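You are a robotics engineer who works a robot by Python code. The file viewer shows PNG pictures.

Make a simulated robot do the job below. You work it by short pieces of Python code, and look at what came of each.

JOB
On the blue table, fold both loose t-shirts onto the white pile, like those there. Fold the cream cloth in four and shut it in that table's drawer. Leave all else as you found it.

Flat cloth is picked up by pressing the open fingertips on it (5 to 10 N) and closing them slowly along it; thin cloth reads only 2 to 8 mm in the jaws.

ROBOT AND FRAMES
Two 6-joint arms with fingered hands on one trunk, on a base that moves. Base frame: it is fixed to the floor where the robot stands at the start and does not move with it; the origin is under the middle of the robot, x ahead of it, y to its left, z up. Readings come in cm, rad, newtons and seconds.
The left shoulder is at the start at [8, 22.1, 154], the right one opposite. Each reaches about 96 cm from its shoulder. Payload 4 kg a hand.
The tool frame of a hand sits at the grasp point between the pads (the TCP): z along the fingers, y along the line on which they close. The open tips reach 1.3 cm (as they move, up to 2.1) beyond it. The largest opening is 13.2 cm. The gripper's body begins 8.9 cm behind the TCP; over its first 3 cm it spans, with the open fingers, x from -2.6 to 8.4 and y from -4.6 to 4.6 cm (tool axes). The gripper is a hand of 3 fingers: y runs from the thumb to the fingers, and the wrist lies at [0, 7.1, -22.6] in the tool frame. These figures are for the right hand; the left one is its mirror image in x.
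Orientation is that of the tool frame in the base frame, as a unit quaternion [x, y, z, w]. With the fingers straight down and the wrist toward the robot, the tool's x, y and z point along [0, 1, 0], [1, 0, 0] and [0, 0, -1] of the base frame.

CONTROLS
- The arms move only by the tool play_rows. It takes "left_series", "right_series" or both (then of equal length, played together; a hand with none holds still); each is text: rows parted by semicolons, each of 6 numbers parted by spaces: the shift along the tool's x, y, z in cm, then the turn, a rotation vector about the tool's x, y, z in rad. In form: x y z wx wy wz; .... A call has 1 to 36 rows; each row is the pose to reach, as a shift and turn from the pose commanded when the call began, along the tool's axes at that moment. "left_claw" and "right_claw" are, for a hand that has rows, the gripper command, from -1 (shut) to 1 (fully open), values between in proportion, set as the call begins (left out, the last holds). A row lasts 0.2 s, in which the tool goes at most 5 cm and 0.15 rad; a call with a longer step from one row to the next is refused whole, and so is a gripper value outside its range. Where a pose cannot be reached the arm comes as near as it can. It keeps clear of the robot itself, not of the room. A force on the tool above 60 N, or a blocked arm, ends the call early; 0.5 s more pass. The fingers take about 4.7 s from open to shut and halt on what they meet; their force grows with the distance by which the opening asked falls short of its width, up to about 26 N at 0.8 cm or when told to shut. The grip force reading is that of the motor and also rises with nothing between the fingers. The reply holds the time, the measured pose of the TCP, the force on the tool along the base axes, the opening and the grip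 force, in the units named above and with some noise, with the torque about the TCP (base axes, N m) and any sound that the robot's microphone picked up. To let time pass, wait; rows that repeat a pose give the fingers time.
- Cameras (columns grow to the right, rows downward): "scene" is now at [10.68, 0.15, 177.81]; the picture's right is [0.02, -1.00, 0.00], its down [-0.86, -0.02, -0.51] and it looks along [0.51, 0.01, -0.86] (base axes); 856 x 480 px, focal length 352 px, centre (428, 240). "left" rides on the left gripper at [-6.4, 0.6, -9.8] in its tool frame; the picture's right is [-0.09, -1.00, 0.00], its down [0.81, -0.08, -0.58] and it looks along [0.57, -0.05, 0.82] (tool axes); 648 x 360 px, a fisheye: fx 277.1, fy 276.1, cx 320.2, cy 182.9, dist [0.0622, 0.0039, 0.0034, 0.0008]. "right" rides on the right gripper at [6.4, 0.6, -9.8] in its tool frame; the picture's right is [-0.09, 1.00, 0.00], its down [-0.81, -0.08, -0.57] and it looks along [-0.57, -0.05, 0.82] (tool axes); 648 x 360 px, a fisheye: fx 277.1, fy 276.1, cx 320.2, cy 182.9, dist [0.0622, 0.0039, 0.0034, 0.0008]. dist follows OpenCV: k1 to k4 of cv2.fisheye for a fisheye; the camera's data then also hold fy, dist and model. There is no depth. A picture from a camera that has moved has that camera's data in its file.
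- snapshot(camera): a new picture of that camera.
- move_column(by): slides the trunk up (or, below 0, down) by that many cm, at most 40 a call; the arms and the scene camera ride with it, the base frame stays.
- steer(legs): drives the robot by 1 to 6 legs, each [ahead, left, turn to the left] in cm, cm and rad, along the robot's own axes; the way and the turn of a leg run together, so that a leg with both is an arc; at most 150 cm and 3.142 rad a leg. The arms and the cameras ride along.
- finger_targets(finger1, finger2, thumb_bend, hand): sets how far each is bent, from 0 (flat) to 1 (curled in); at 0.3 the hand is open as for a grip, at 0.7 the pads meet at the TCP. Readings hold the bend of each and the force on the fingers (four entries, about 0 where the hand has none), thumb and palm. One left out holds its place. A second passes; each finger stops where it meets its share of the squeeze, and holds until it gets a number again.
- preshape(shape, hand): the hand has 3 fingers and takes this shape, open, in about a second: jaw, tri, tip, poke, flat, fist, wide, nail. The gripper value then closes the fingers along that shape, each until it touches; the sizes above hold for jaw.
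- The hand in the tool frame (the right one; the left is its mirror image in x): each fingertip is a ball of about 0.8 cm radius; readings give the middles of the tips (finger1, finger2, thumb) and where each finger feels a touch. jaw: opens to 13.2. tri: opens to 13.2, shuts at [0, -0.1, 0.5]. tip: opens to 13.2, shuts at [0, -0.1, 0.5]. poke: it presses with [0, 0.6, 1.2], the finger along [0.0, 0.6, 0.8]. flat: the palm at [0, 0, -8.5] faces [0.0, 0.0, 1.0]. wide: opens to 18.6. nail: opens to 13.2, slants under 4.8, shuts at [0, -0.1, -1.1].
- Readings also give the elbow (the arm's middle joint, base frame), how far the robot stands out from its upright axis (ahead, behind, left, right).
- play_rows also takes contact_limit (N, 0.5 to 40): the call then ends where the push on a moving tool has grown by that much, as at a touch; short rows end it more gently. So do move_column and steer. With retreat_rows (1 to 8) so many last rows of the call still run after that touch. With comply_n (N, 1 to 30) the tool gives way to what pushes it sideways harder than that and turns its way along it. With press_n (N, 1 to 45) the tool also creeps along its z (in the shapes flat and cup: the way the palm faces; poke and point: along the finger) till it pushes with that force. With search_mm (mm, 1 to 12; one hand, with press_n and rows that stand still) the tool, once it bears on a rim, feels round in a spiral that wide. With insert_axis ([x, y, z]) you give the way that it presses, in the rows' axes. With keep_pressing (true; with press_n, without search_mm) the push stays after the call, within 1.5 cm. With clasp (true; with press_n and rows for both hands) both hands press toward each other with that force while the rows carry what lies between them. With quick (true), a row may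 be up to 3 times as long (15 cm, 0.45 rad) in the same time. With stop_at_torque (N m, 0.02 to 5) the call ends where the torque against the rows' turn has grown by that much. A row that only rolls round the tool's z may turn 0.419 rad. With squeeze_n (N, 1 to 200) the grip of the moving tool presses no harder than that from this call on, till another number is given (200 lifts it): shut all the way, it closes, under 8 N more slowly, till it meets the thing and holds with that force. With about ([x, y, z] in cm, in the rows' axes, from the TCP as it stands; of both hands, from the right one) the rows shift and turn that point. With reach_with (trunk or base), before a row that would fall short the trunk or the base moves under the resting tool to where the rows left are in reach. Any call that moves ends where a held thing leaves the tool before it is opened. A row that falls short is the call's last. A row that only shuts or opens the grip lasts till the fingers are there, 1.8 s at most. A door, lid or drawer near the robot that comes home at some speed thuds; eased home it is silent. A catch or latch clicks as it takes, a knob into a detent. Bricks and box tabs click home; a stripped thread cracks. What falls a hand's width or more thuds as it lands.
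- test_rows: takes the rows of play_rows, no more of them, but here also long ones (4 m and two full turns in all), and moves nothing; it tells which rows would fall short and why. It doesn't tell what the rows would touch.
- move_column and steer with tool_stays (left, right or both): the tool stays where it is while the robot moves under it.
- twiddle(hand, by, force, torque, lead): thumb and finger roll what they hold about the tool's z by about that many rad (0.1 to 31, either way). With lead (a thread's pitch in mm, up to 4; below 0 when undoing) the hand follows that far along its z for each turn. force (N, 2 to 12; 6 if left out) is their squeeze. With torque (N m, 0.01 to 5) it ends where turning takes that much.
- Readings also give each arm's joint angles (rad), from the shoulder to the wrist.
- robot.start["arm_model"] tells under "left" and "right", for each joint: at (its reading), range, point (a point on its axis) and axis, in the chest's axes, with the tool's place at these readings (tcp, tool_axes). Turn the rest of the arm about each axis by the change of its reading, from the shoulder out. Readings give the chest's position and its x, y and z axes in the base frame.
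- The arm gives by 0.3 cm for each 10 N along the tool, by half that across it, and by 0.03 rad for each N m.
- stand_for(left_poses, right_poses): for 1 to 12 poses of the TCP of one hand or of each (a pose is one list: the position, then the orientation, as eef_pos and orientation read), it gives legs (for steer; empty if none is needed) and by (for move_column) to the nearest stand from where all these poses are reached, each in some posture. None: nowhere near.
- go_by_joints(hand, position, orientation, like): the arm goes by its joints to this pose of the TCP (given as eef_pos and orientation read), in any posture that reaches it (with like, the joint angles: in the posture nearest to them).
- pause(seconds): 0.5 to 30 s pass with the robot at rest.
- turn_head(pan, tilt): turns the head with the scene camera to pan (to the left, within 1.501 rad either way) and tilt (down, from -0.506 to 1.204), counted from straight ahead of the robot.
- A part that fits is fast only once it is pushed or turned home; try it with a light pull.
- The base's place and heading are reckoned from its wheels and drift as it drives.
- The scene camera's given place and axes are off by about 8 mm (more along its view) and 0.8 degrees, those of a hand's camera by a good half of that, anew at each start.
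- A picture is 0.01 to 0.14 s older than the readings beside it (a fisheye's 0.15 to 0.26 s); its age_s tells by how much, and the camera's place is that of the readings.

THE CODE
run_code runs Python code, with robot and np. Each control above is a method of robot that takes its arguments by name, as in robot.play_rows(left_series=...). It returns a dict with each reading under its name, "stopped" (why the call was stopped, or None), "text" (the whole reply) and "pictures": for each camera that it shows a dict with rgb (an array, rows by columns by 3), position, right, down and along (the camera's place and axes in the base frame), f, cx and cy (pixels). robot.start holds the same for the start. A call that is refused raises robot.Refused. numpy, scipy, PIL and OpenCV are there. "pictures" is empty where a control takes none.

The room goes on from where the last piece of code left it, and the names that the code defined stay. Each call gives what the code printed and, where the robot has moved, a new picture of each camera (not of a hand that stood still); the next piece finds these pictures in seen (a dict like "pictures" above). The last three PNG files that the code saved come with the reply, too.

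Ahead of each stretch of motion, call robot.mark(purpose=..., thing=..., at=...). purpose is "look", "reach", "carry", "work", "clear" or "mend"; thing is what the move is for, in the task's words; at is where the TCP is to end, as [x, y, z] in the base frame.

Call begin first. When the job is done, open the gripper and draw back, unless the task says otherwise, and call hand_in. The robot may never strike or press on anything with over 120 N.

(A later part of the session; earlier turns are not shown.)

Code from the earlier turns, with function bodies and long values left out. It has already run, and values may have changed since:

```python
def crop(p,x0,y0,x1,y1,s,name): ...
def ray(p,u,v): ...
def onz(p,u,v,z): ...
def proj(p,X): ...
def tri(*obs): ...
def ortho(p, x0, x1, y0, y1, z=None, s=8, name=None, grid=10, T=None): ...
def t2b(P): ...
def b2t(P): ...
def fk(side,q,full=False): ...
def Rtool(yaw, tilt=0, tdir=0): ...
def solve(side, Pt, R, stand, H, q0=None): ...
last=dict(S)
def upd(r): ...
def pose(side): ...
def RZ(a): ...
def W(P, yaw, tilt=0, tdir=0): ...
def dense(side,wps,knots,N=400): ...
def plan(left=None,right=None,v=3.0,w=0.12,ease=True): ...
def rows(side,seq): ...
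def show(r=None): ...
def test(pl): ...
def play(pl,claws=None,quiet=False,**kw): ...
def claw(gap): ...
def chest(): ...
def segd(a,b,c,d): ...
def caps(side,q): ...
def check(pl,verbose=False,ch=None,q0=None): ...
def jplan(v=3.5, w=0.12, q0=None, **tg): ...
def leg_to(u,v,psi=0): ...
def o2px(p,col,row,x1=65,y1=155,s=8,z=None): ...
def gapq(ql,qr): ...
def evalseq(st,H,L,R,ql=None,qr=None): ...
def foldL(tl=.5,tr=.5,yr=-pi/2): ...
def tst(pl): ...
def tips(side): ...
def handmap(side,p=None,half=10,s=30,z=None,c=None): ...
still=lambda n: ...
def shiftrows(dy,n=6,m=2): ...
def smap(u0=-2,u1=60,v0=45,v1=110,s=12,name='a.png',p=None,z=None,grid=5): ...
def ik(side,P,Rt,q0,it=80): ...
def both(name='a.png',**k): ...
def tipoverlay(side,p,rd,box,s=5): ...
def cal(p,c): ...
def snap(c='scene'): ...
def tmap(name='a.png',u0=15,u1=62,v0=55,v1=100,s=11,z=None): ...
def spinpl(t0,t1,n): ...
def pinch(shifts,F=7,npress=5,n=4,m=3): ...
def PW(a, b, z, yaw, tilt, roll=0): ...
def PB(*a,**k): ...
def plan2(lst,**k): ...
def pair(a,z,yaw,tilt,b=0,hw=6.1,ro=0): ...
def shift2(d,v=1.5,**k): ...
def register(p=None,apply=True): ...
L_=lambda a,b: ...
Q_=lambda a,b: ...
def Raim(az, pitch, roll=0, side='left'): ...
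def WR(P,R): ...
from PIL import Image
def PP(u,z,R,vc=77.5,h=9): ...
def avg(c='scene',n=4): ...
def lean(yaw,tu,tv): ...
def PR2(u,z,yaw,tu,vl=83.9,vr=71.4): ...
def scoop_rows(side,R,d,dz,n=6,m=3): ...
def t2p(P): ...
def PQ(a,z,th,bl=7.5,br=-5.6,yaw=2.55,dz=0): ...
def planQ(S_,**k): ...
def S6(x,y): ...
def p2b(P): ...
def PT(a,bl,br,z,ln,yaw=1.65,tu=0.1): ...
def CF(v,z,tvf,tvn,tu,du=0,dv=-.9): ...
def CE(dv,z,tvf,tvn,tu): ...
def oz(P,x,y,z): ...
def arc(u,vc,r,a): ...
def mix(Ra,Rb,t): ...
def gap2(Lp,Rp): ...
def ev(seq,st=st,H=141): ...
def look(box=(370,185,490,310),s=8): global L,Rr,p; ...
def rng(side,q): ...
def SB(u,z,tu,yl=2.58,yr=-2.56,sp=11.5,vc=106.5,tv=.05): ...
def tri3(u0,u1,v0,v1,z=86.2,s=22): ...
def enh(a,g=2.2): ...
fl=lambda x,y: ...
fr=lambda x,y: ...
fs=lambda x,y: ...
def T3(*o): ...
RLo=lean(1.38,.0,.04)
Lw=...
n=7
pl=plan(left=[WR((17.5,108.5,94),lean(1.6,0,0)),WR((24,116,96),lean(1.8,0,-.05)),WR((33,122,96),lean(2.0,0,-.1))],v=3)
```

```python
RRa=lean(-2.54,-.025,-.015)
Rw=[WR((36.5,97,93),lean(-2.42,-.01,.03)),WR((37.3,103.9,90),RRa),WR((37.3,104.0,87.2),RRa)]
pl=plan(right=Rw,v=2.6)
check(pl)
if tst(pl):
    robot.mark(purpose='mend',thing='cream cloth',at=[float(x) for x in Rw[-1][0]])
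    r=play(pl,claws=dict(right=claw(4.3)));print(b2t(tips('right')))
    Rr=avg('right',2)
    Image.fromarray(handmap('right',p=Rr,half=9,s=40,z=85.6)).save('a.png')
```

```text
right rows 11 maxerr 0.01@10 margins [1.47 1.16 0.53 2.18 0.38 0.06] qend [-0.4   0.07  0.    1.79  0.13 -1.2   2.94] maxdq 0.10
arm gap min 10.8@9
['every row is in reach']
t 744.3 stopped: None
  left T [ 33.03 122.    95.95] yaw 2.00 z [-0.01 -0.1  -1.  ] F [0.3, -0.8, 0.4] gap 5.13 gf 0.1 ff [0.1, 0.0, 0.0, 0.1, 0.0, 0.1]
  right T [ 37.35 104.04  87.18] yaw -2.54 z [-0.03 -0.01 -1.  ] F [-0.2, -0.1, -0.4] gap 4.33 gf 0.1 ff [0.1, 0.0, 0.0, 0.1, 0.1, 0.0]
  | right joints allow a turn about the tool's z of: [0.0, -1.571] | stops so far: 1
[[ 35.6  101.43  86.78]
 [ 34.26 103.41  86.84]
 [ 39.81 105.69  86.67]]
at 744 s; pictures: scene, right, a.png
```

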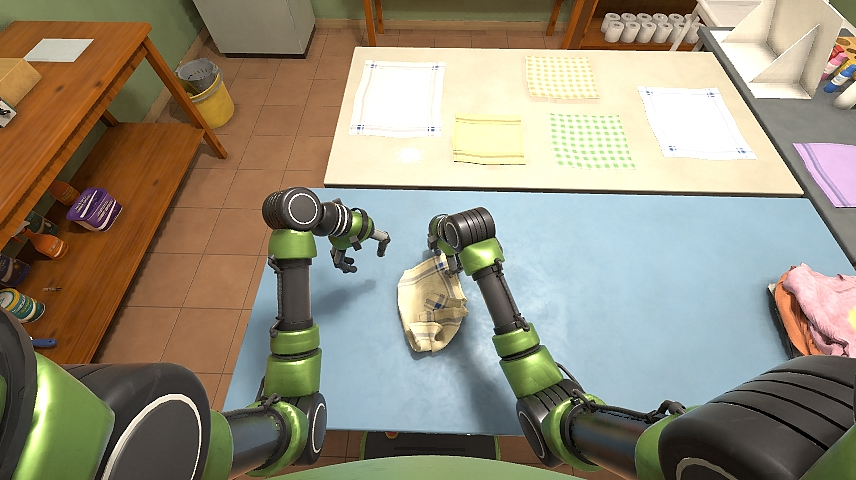

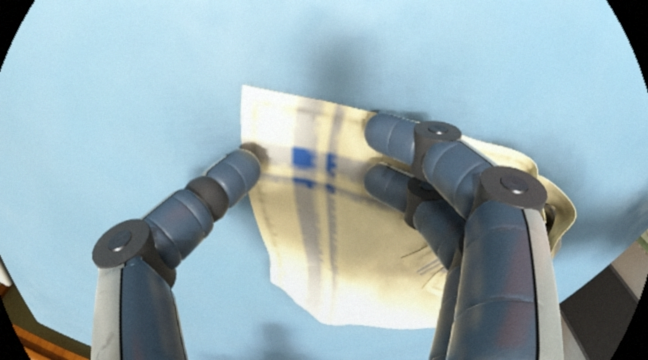

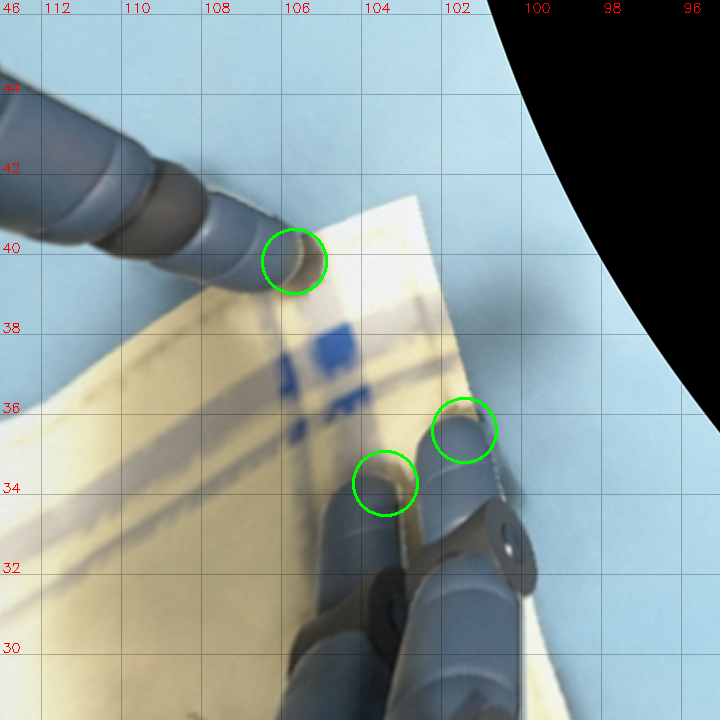

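```python
r=play({'right':[WR((36.7,103.9,87.0),RRa)]*2},quiet=True)
r=pinch(dict(right=0),F=8,npress=5,n=7,m=3)
pl=plan(right=[WR((36.7,103.9,88),RRa),WR((36.5,104.2,92),RRa)],v=1.1)
r=play(pl)
look((370,205,510,365),6)
```

```text
pressed [('right', 86.47, [0.2, -0.1, 9.7])]
t 751.3 stopped: None
  left T [ 33.01 122.    95.97] yaw 2.00 z [-0.01 -0.1  -1.  ] F [0.3, -0.5, 0.4] gap 5.13 gf 0.1 ff [0.1, 0.1, 0.0, 0.0, 0.0, 0.1]
  right T [ 36.73 103.9   86.47] yaw -2.54 z [-0.02 -0.01 -1.  ] F [0.3, 1.4, 8.6] gap 0.11 gf 26.0 ff [0.0, 0.0, 0.0, 0.0, 0.0, 0.1]
  | left_mean force: [0.29, -0.61, 0.46] | right_mean force: [0.11, 1.02, 7.31] | right joints allow a turn about the tool's z of: [0.0, -1.571] | stops so far: 1
t 753.4 stopped: None
  left T [ 33.04 122.    95.96] yaw 2.00 z [-0.01 -0.1  -1.  ] F [0.4, -0.5, 0.6] gap 5.13 gf 0.0 ff [0.0, 0.1, 0.0, 0.1, 0.0, 0.0]
  right T [ 36.43 104.2   91.56] yaw -2.54 z [-0.03 -0.02 -1.  ] F [0.2, 0.6, -0.7] gap 0.04 gf 26.2 ff [0.0, 0.0, 0.1, 0.0, 0.0, 0.0]
  | right joints allow a turn about the tool's z of: [0.0, -1.396] | stops so far: 1
at 753 s; pictures: scene, right, a.png, c.png
```

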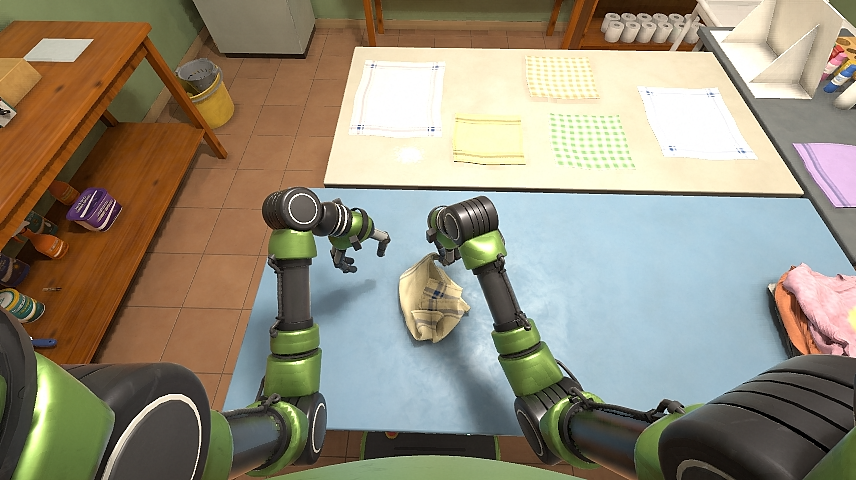

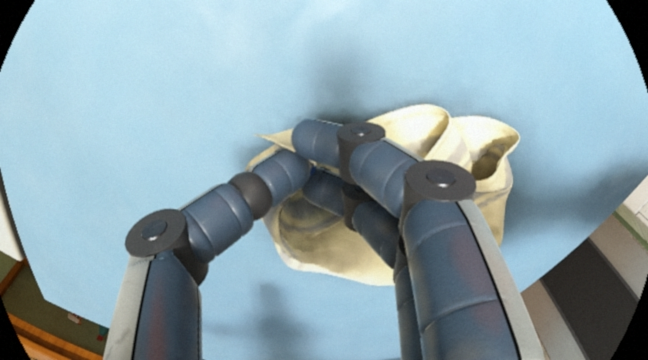

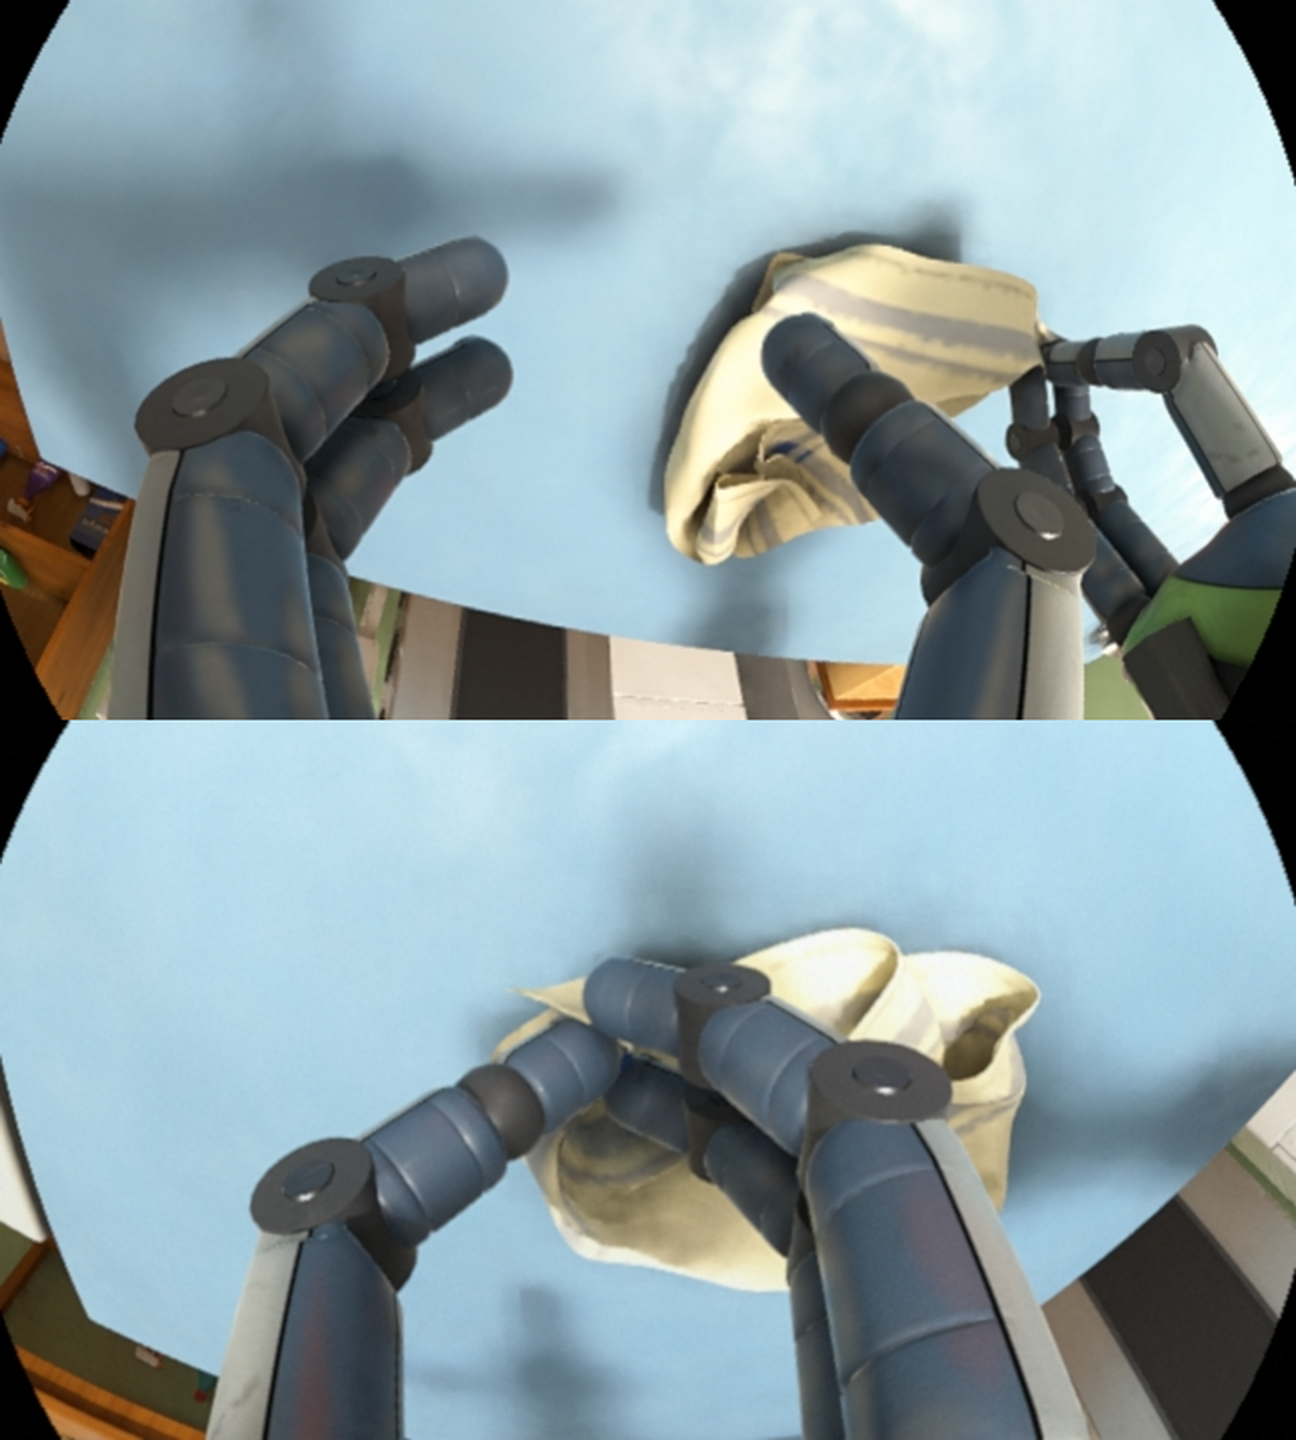

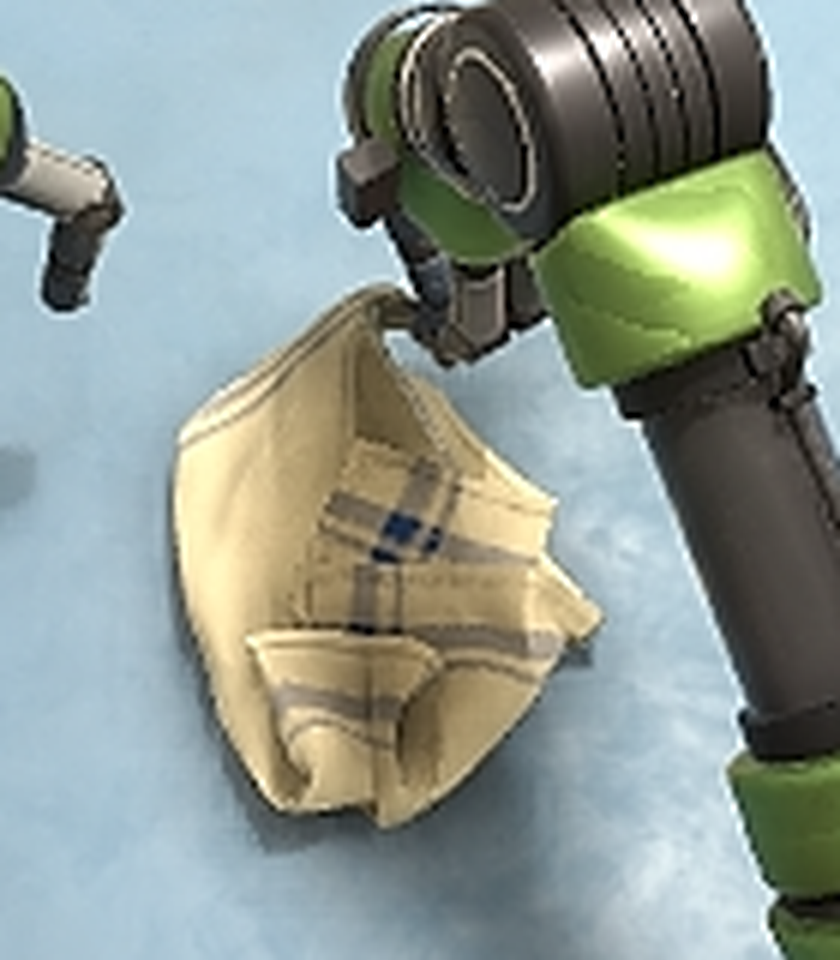

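```python
L=avg('left',6);Rr=avg('right',6);p=avg('scene',6)
Image.fromarray(enh(L['rgb'][95:290,320:560],1.5)).resize((1440,1170),Image.LANCZOS).save('a.png')
Image.fromarray(enh(Rr['rgb'][85:300,230:540],1.2)).resize((1550,1075),Image.LANCZOS).save('b.png')
Image.fromarray(enh(p['rgb'][245:350,392:478],1.3)).resize((1032,1260),Image.LANCZOS).save('c.png')
```

```text
at 753 s; pictures: a.png, b.png, c.png
```

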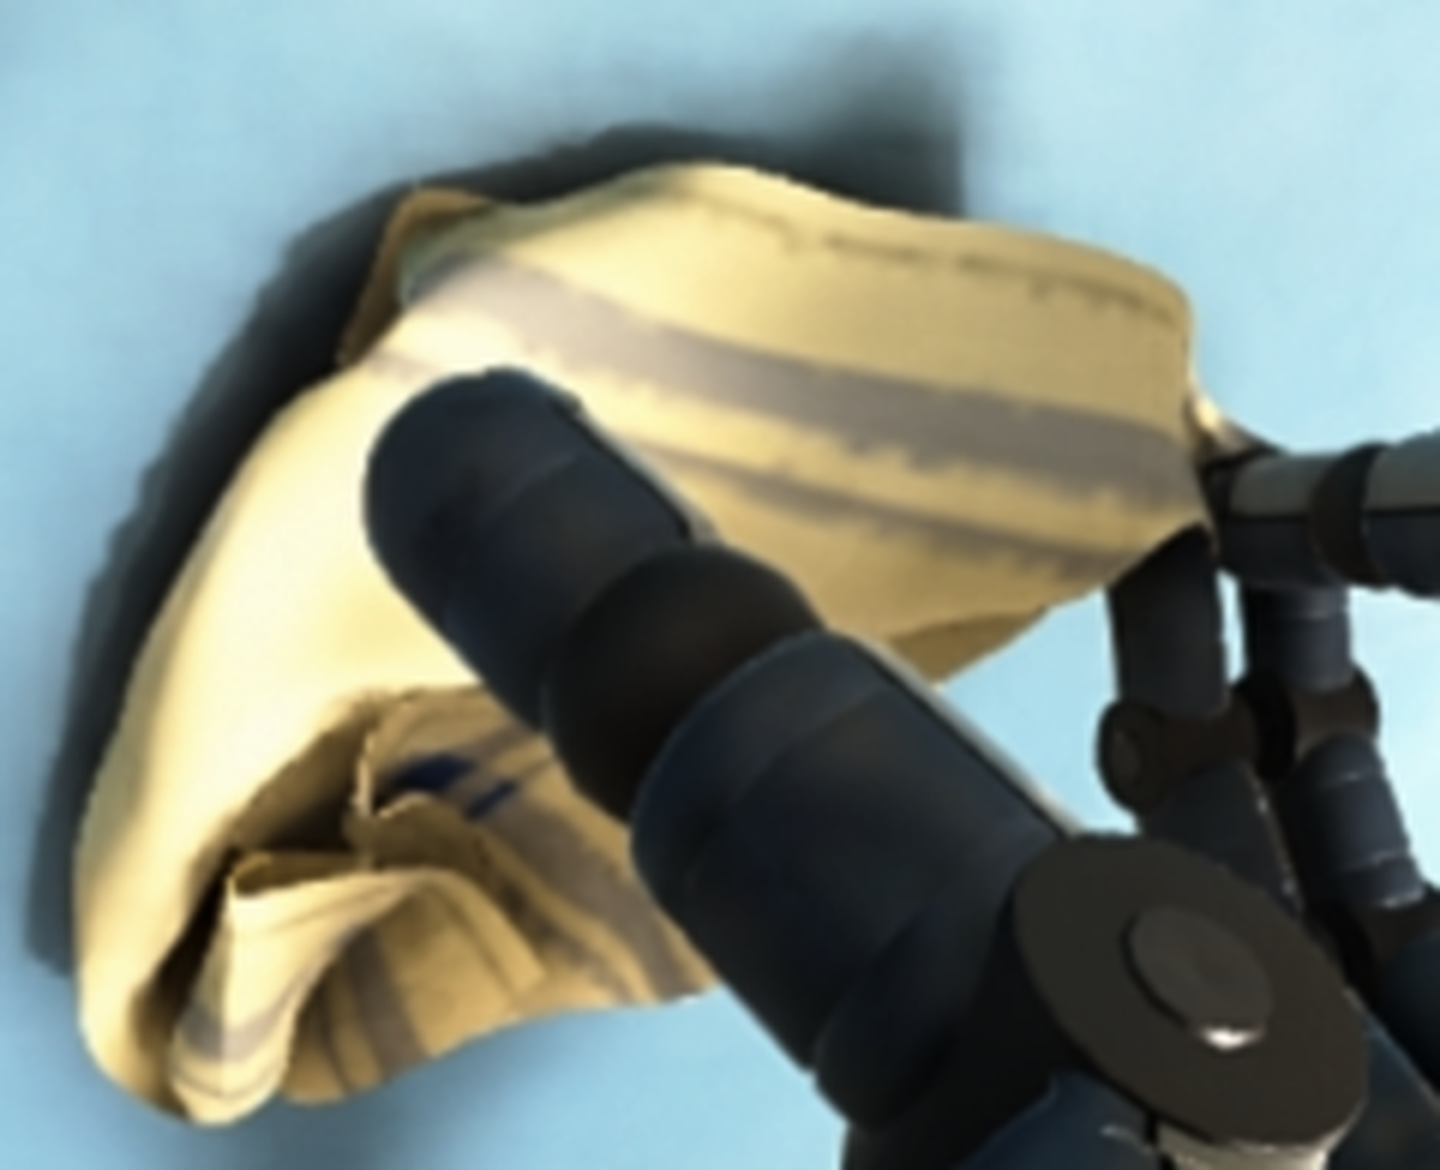

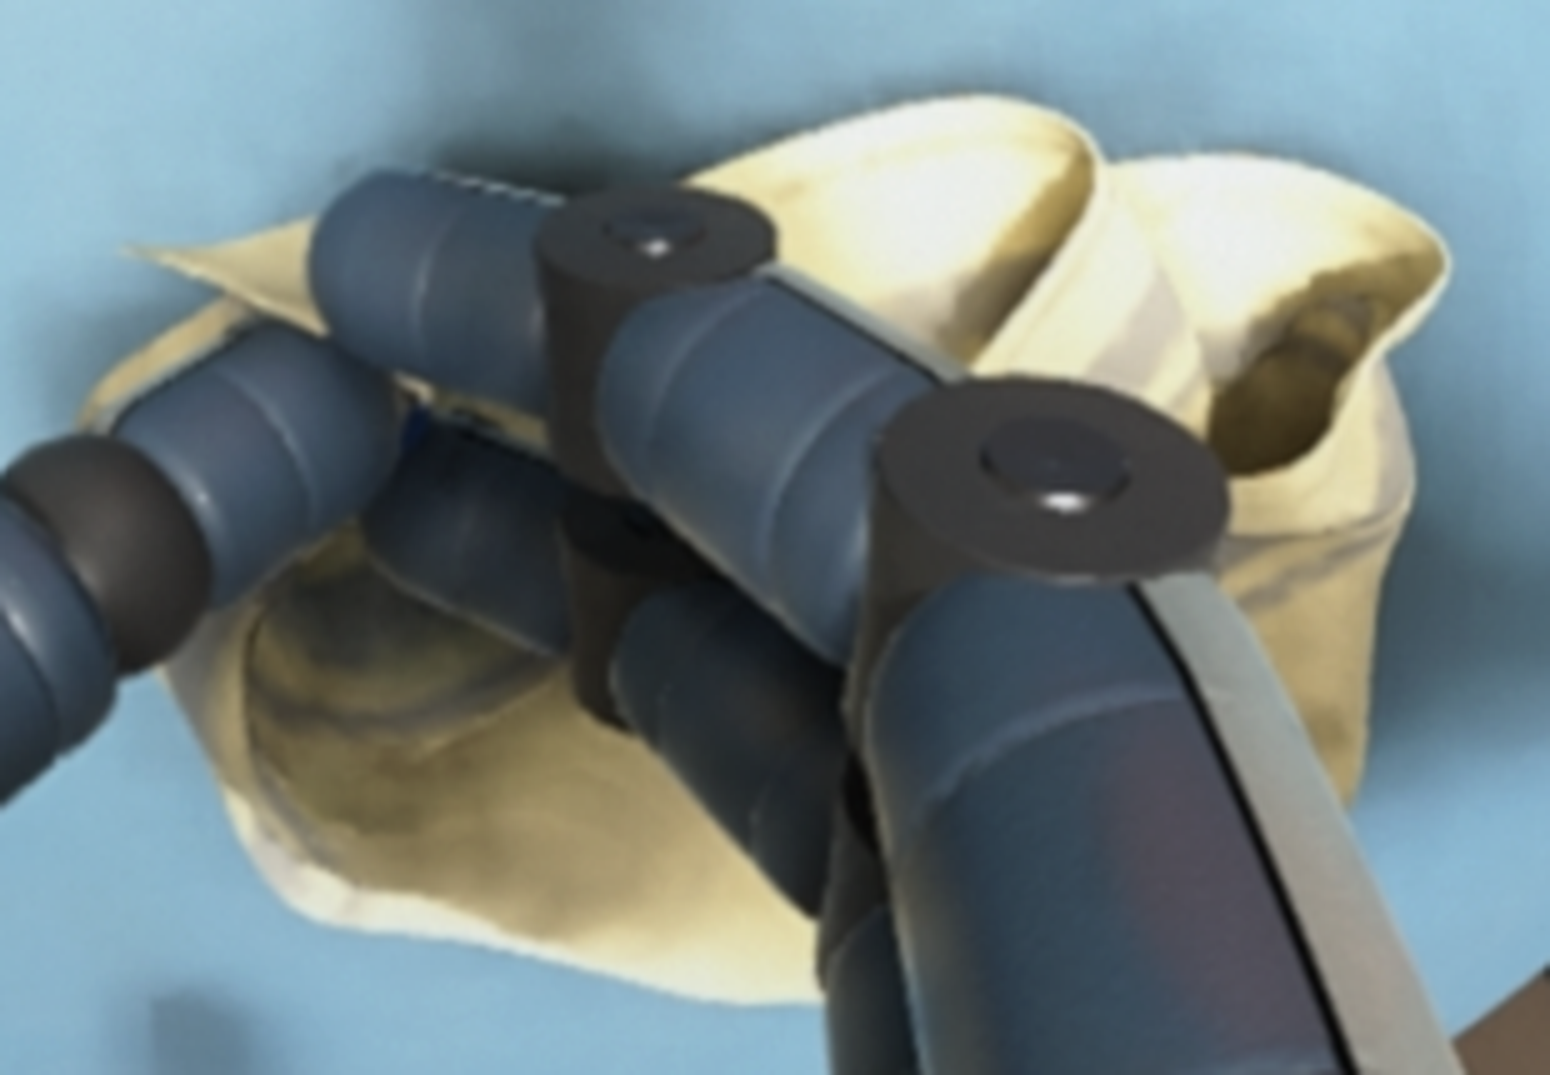

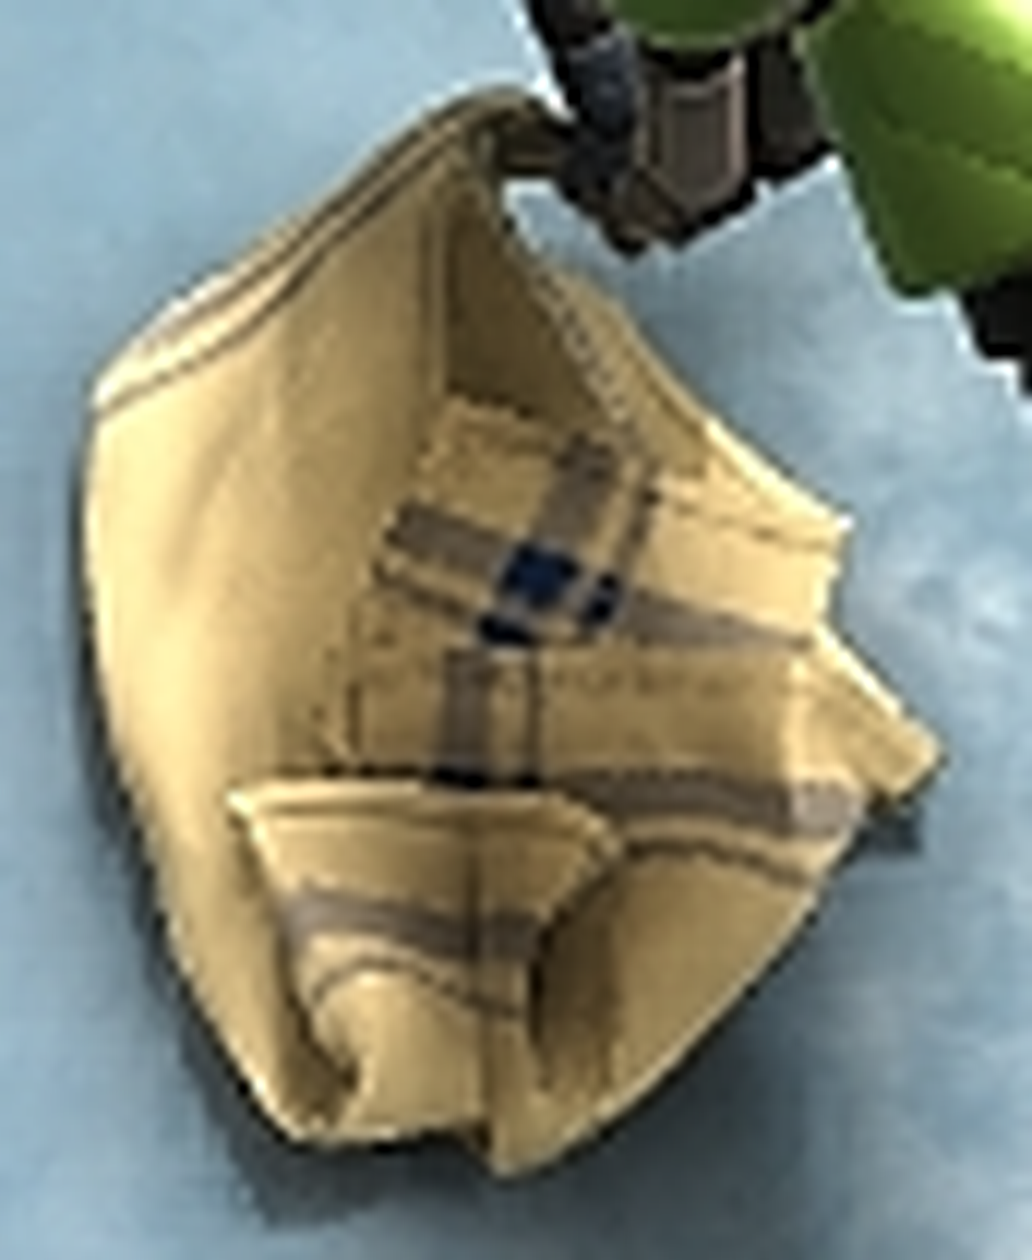

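```python
pl=plan(right=[WR((36,104.0,100),lean(-2.45,0,0)),WR((36,102,107),lean(-2.4,0.05,0))],v=2.2)
check(pl)
if tst(pl):
    r=play(pl)
    look((370,160,510,350),6)
```

```text
right rows 10 maxerr 0.01@0 margins [1.46 1.24 0.34 2.62 0.27 0.04] qend [-0.34  0.23  0.    2.22  0.24 -1.74  2.86] maxdq 0.05
arm gap min 10.0@2
['every row is in reach']
t 755.9 stopped: None
  left T [ 33.03 122.    95.96] yaw 2.00 z [-0.01 -0.1  -1.  ] F [0.3, -0.3, 0.7] gap 5.13 gf 0.0 ff [0.0, 0.1, 0.0, 0.0, 0.0, 0.1]
  right T [ 35.98 102.05 106.96] yaw -2.40 z [ 0.05 -0.   -1.  ] F [-0.1, 0.3, -1.2] gap 0.04 gf 26.0 ff [0.0, 0.1, 0.0, 0.0, 0.0, 0.0]
  | right joints allow a turn about the tool's z of: [0.175, -0.698] | stops so far: 1
at 757 s; pictures: scene, right, a.png, c.png
```

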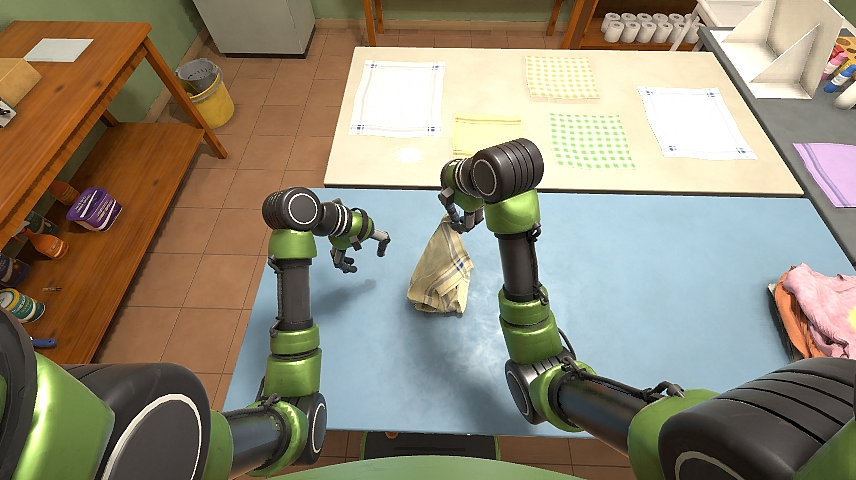

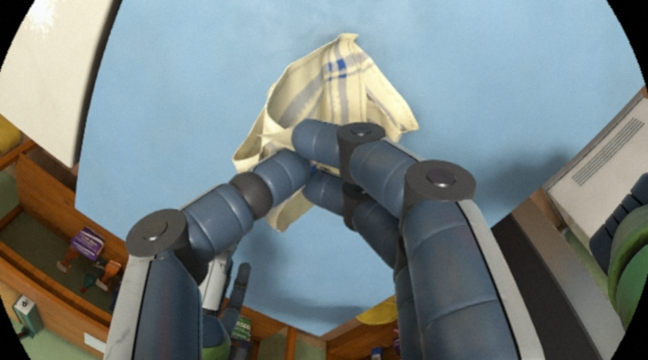

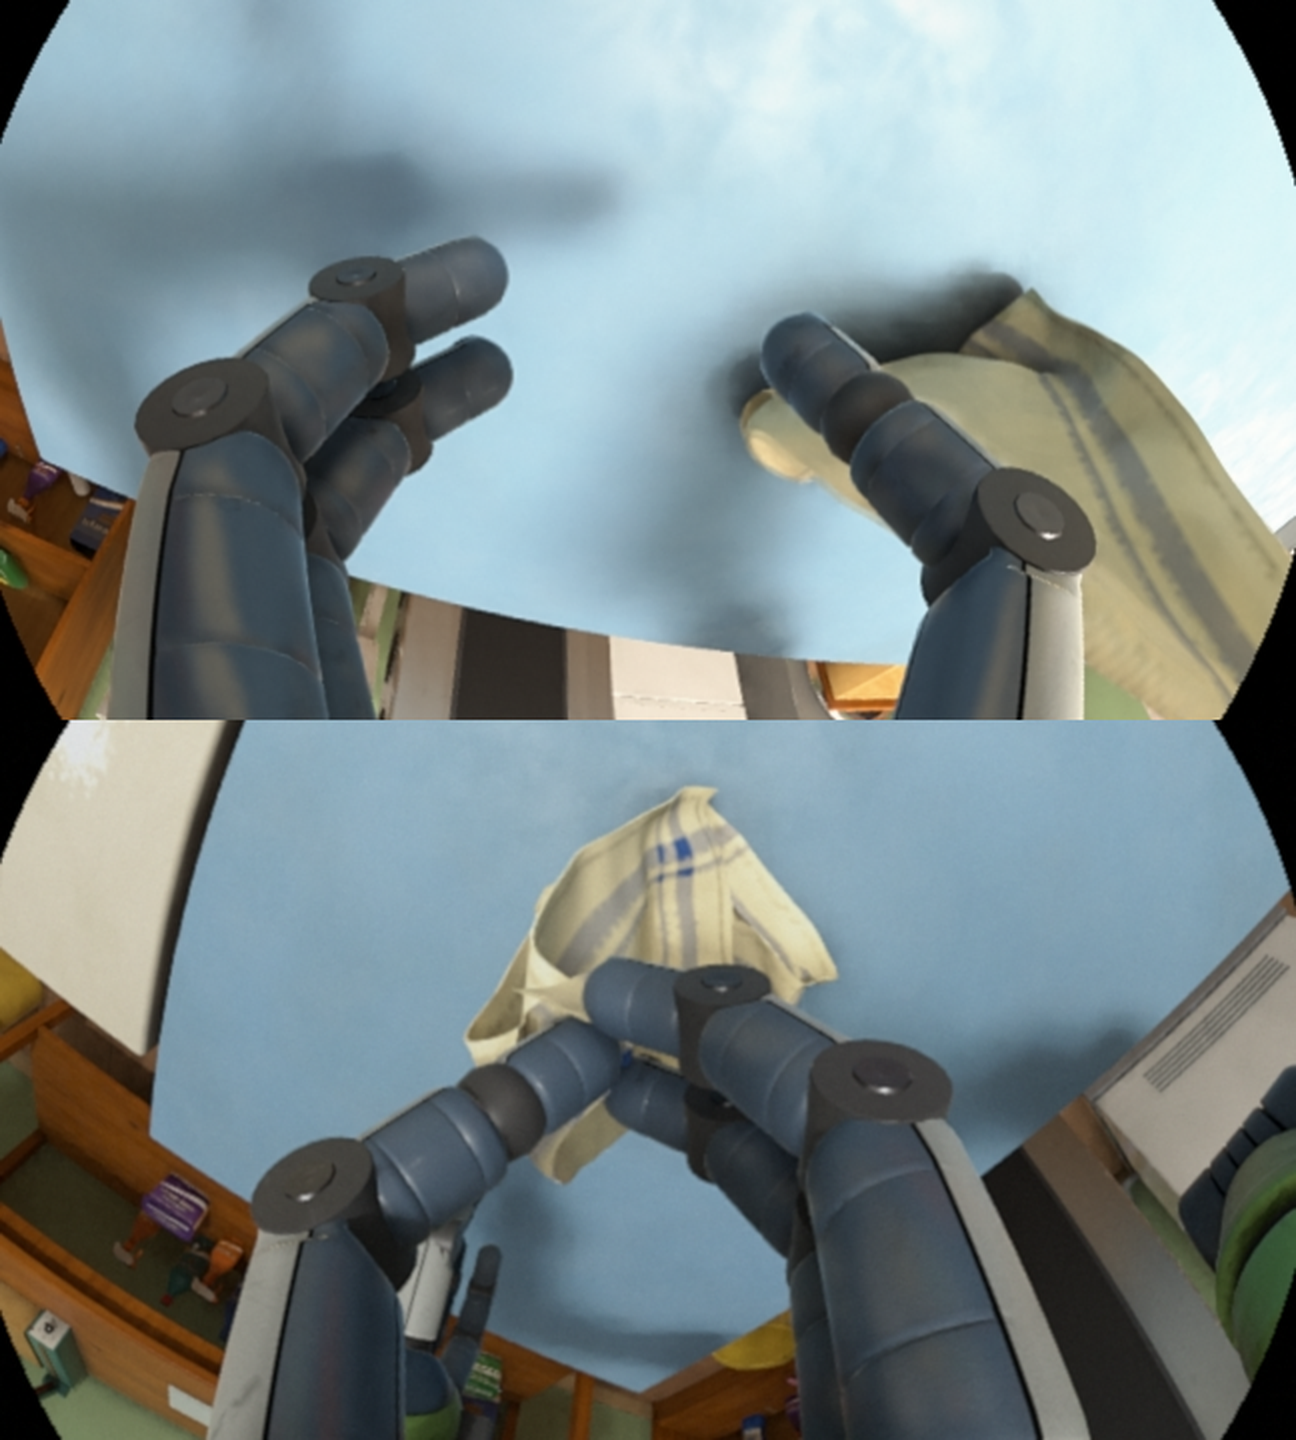

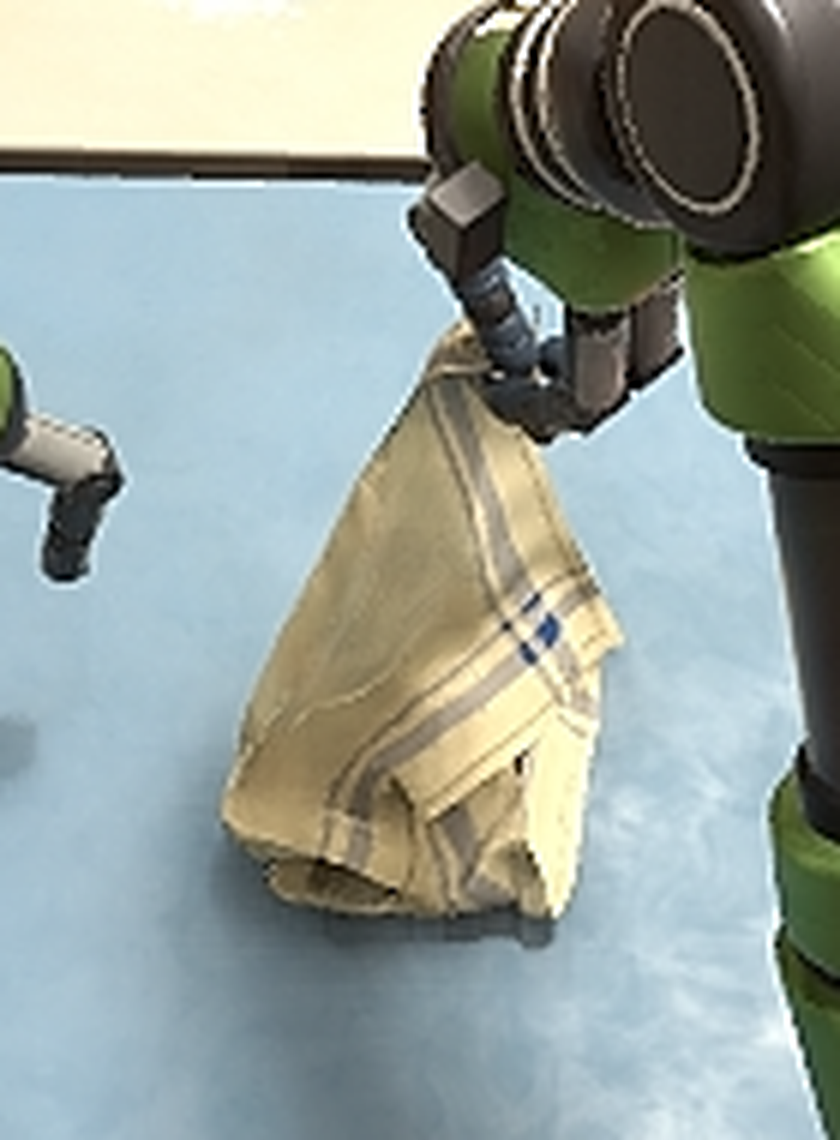

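```python
robot.mark(purpose='mend',thing='cream cloth',at=[float(x) for x in t2b(np.array([34,104,131]))])
r=upd(robot.move_column(by=14));show(r)
Rw=[WR((35,103,126),lean(-2.3,0.12,0)),WR((34,104,131),lean(-2.25,0.2,0))]
Lw=[WR((31,124,108),lean(1.9,0,-.3)),WR((29,126,106),lean(1.8,0,-.5))]
pl=plan(right=Rw,left=Lw,v=2.2)
check(pl)
if tst(pl):
    r=play(pl)
    look((350,150,520,380),5)
```

```text
t 759.4 stopped: None
  left T [ 33.05 122.02 109.84] yaw 2.00 z [-0.01 -0.1  -1.  ] F [0.6, -0.4, 0.5] gap 5.13 gf 0.0 ff [0.1, 0.1, 0.0, 0.0, 0.1, 0.0]
  right T [ 35.98 102.05 120.95] yaw -2.40 z [ 0.05 -0.   -1.  ] F [0.0, -0.3, -1.5] gap 0.04 gf 25.5 ff [0.1, 0.1, 0.1, 0.0, 0.0, 0.1]
  | stops so far: 1
left rows 7 maxerr 0.02@6 margins [1.46 1.09 0.48 1.61 0.11 0.8 ] qend [ 0.4  -0.06  0.    1.89  1.25 -1.89  1.85] maxdq 0.10
right rows 7 maxerr 0.01@0 margins [1.44 1.39 0.17 2.6  0.05 0.15] qend [-0.43  0.38  0.    2.39  0.25 -1.95  2.82] maxdq 0.04
arm gap min 14.4@0
['every row is in reach']
t 761.8 stopped: None
  left T [ 29.01 126.03 106.09] yaw 1.83 z [ 0.   -0.48 -0.88] F [0.7, -0.4, 1.0] gap 5.1 gf 0.2 ff [0.0, 0.0, 0.0, 0.0, 0.0, 0.0]
  right T [ 33.96 104.01 131.05] yaw -2.24 z [ 0.2   0.   -0.98] F [-0.3, -1.2, -1.9] gap 0.04 gf 26.2 ff [0.0, 0.0, 0.0, 0.0, 0.0, 0.0]
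  | left joints allow a turn about the tool's z of: [0.175, -1.222] | right joints allow a turn about the tool's z of: [0.175, -0.175] | stops so far: 1
at 763 s; pictures: scene, right, left, a.png, c.png
```

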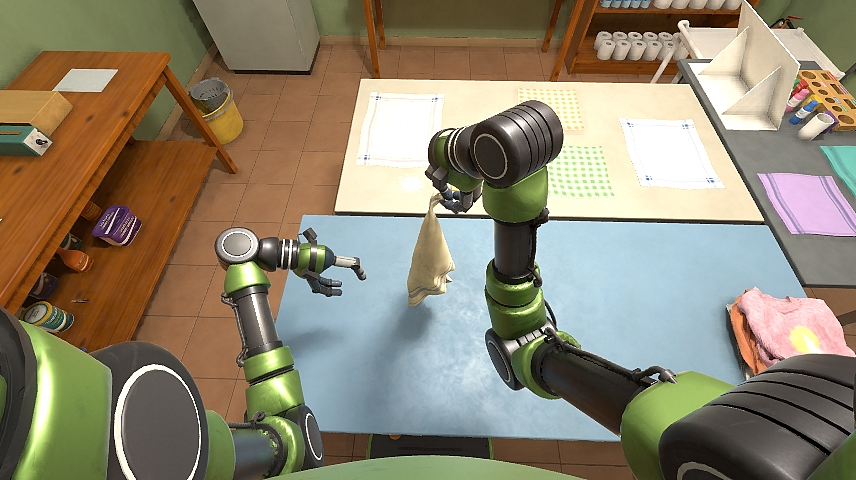

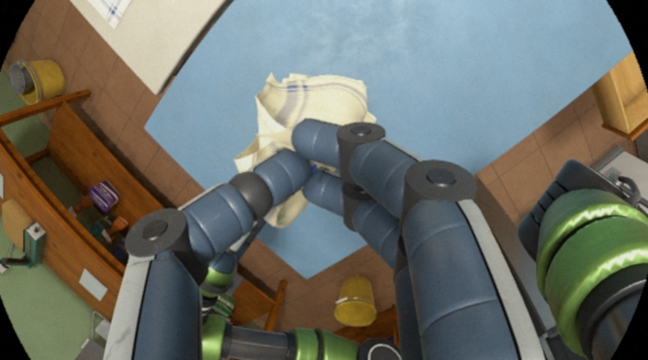

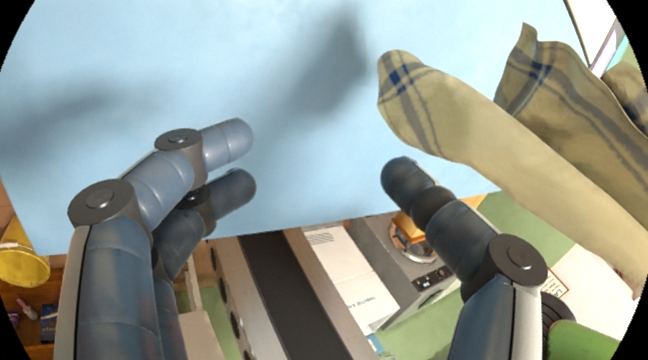

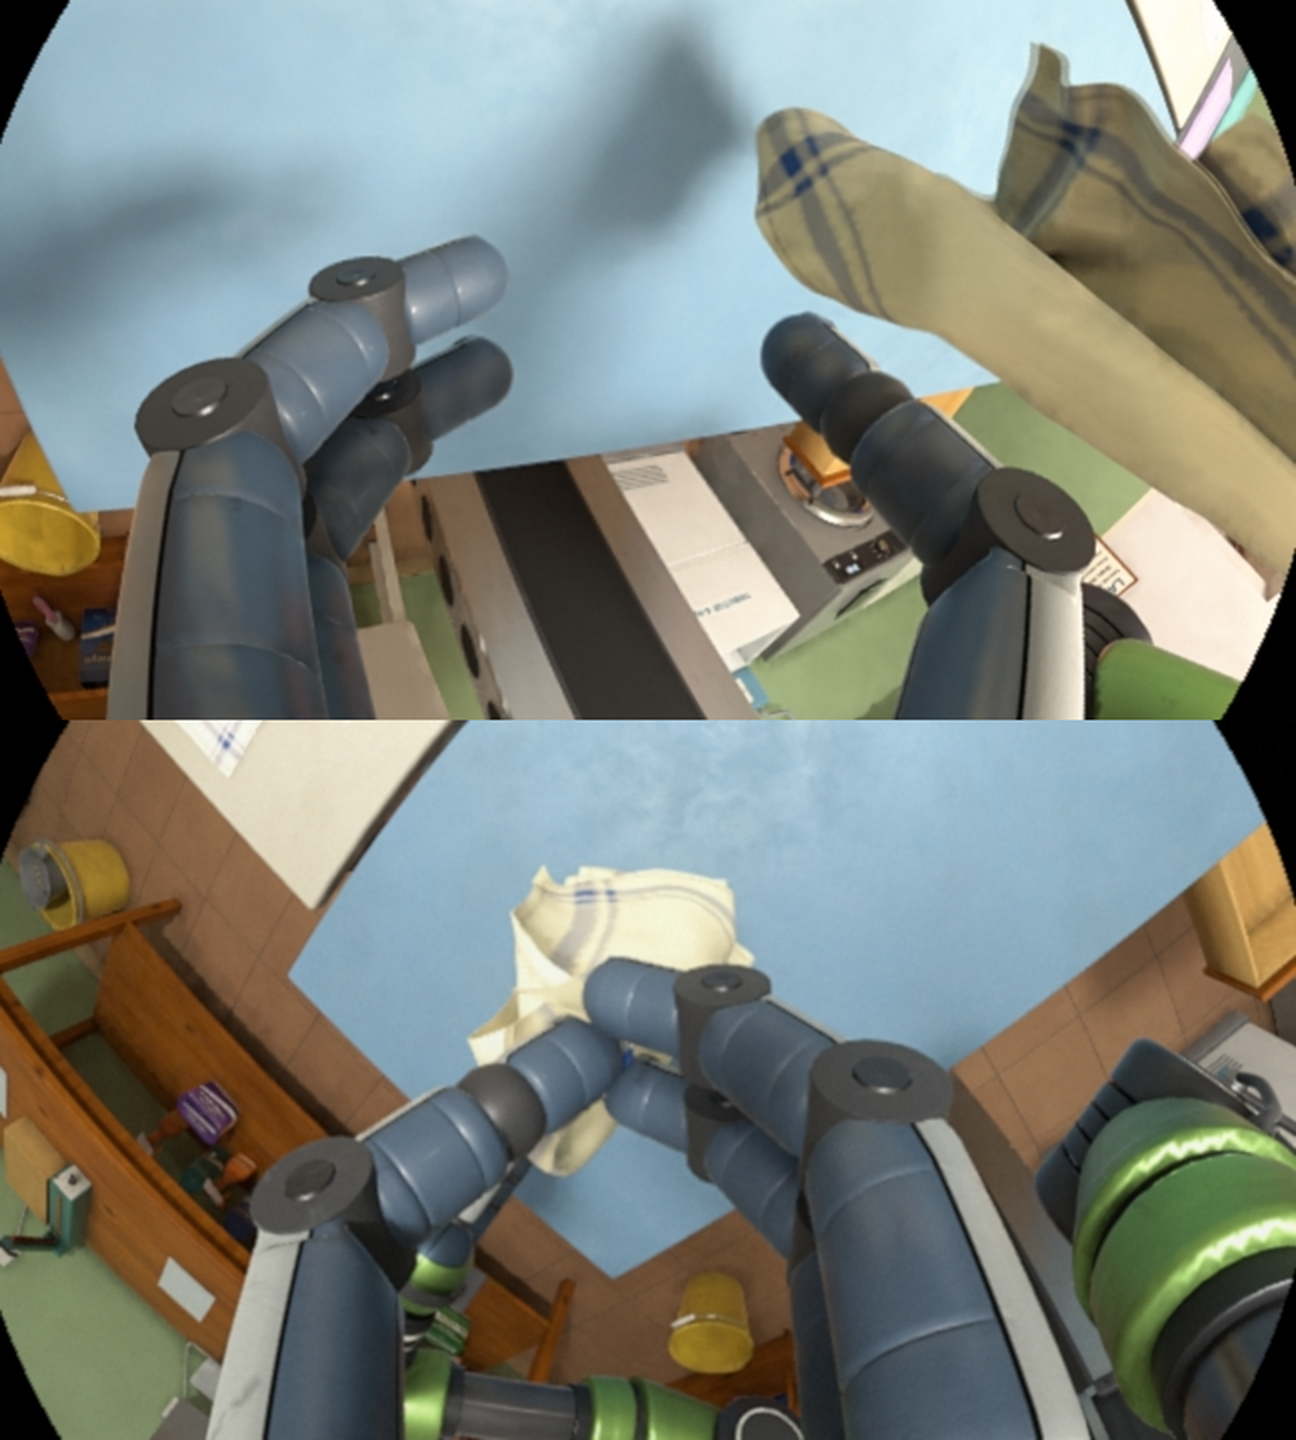

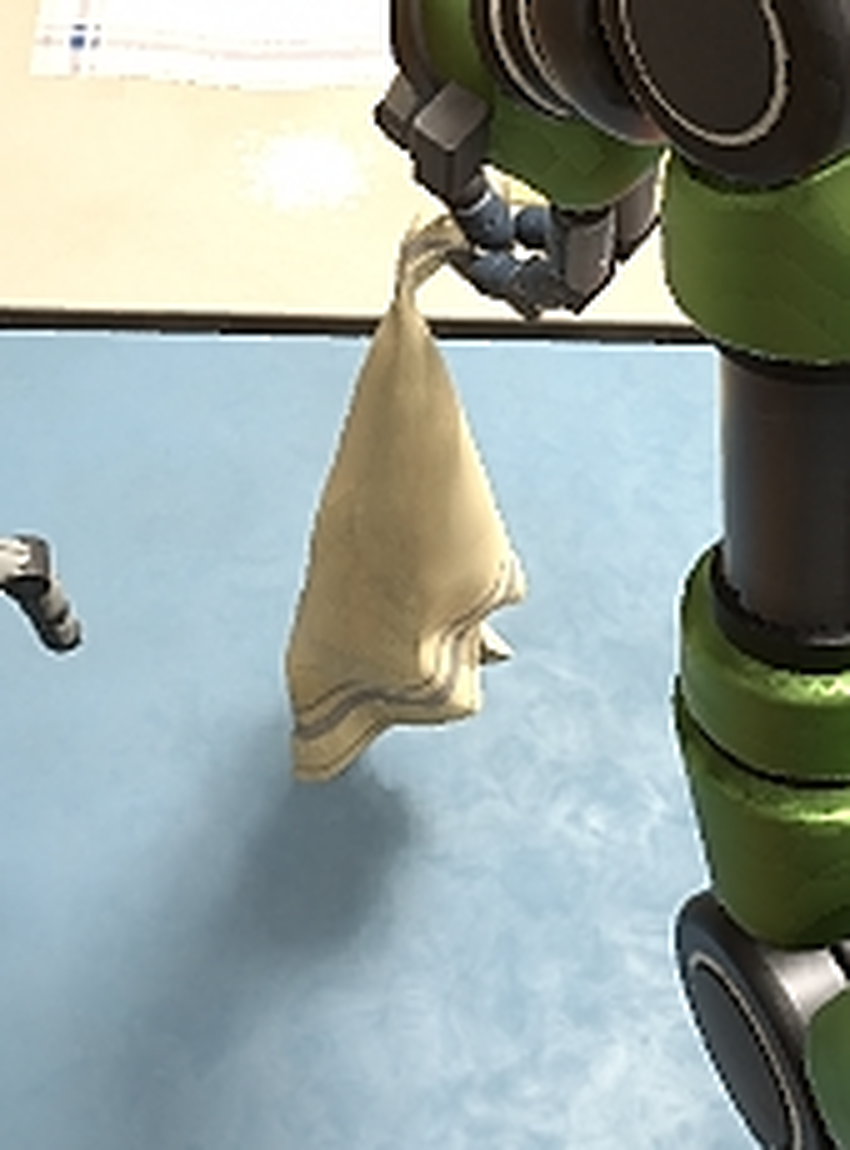

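```python
robot.pause(seconds=1.0)
L=avg('left',4);Rr=avg('right',4);p=avg('scene',4)
Image.fromarray(enh(L['rgb'][0:220,360:648],.8)).resize((1440,1100),Image.LANCZOS).save('a.png')
Image.fromarray(enh(Rr['rgb'][60:240,220:400],1.5)).resize((1080,1080),Image.LANCZOS).save('b.png')
Image.fromarray(enh(p['rgb'][185:315,395:470],1)).resize((750,1300),Image.LANCZOS).save('c.png')
print(b2t(L['position']),b2t(Rr['position']),b2t(p['position']))
```

```text
[ 34.89 132.15 113.57] [ 36.15  99.56 141.44] [ -2.42 106.93 178.81]
at 764 s; pictures: scene, a.png, b.png, c.png
```

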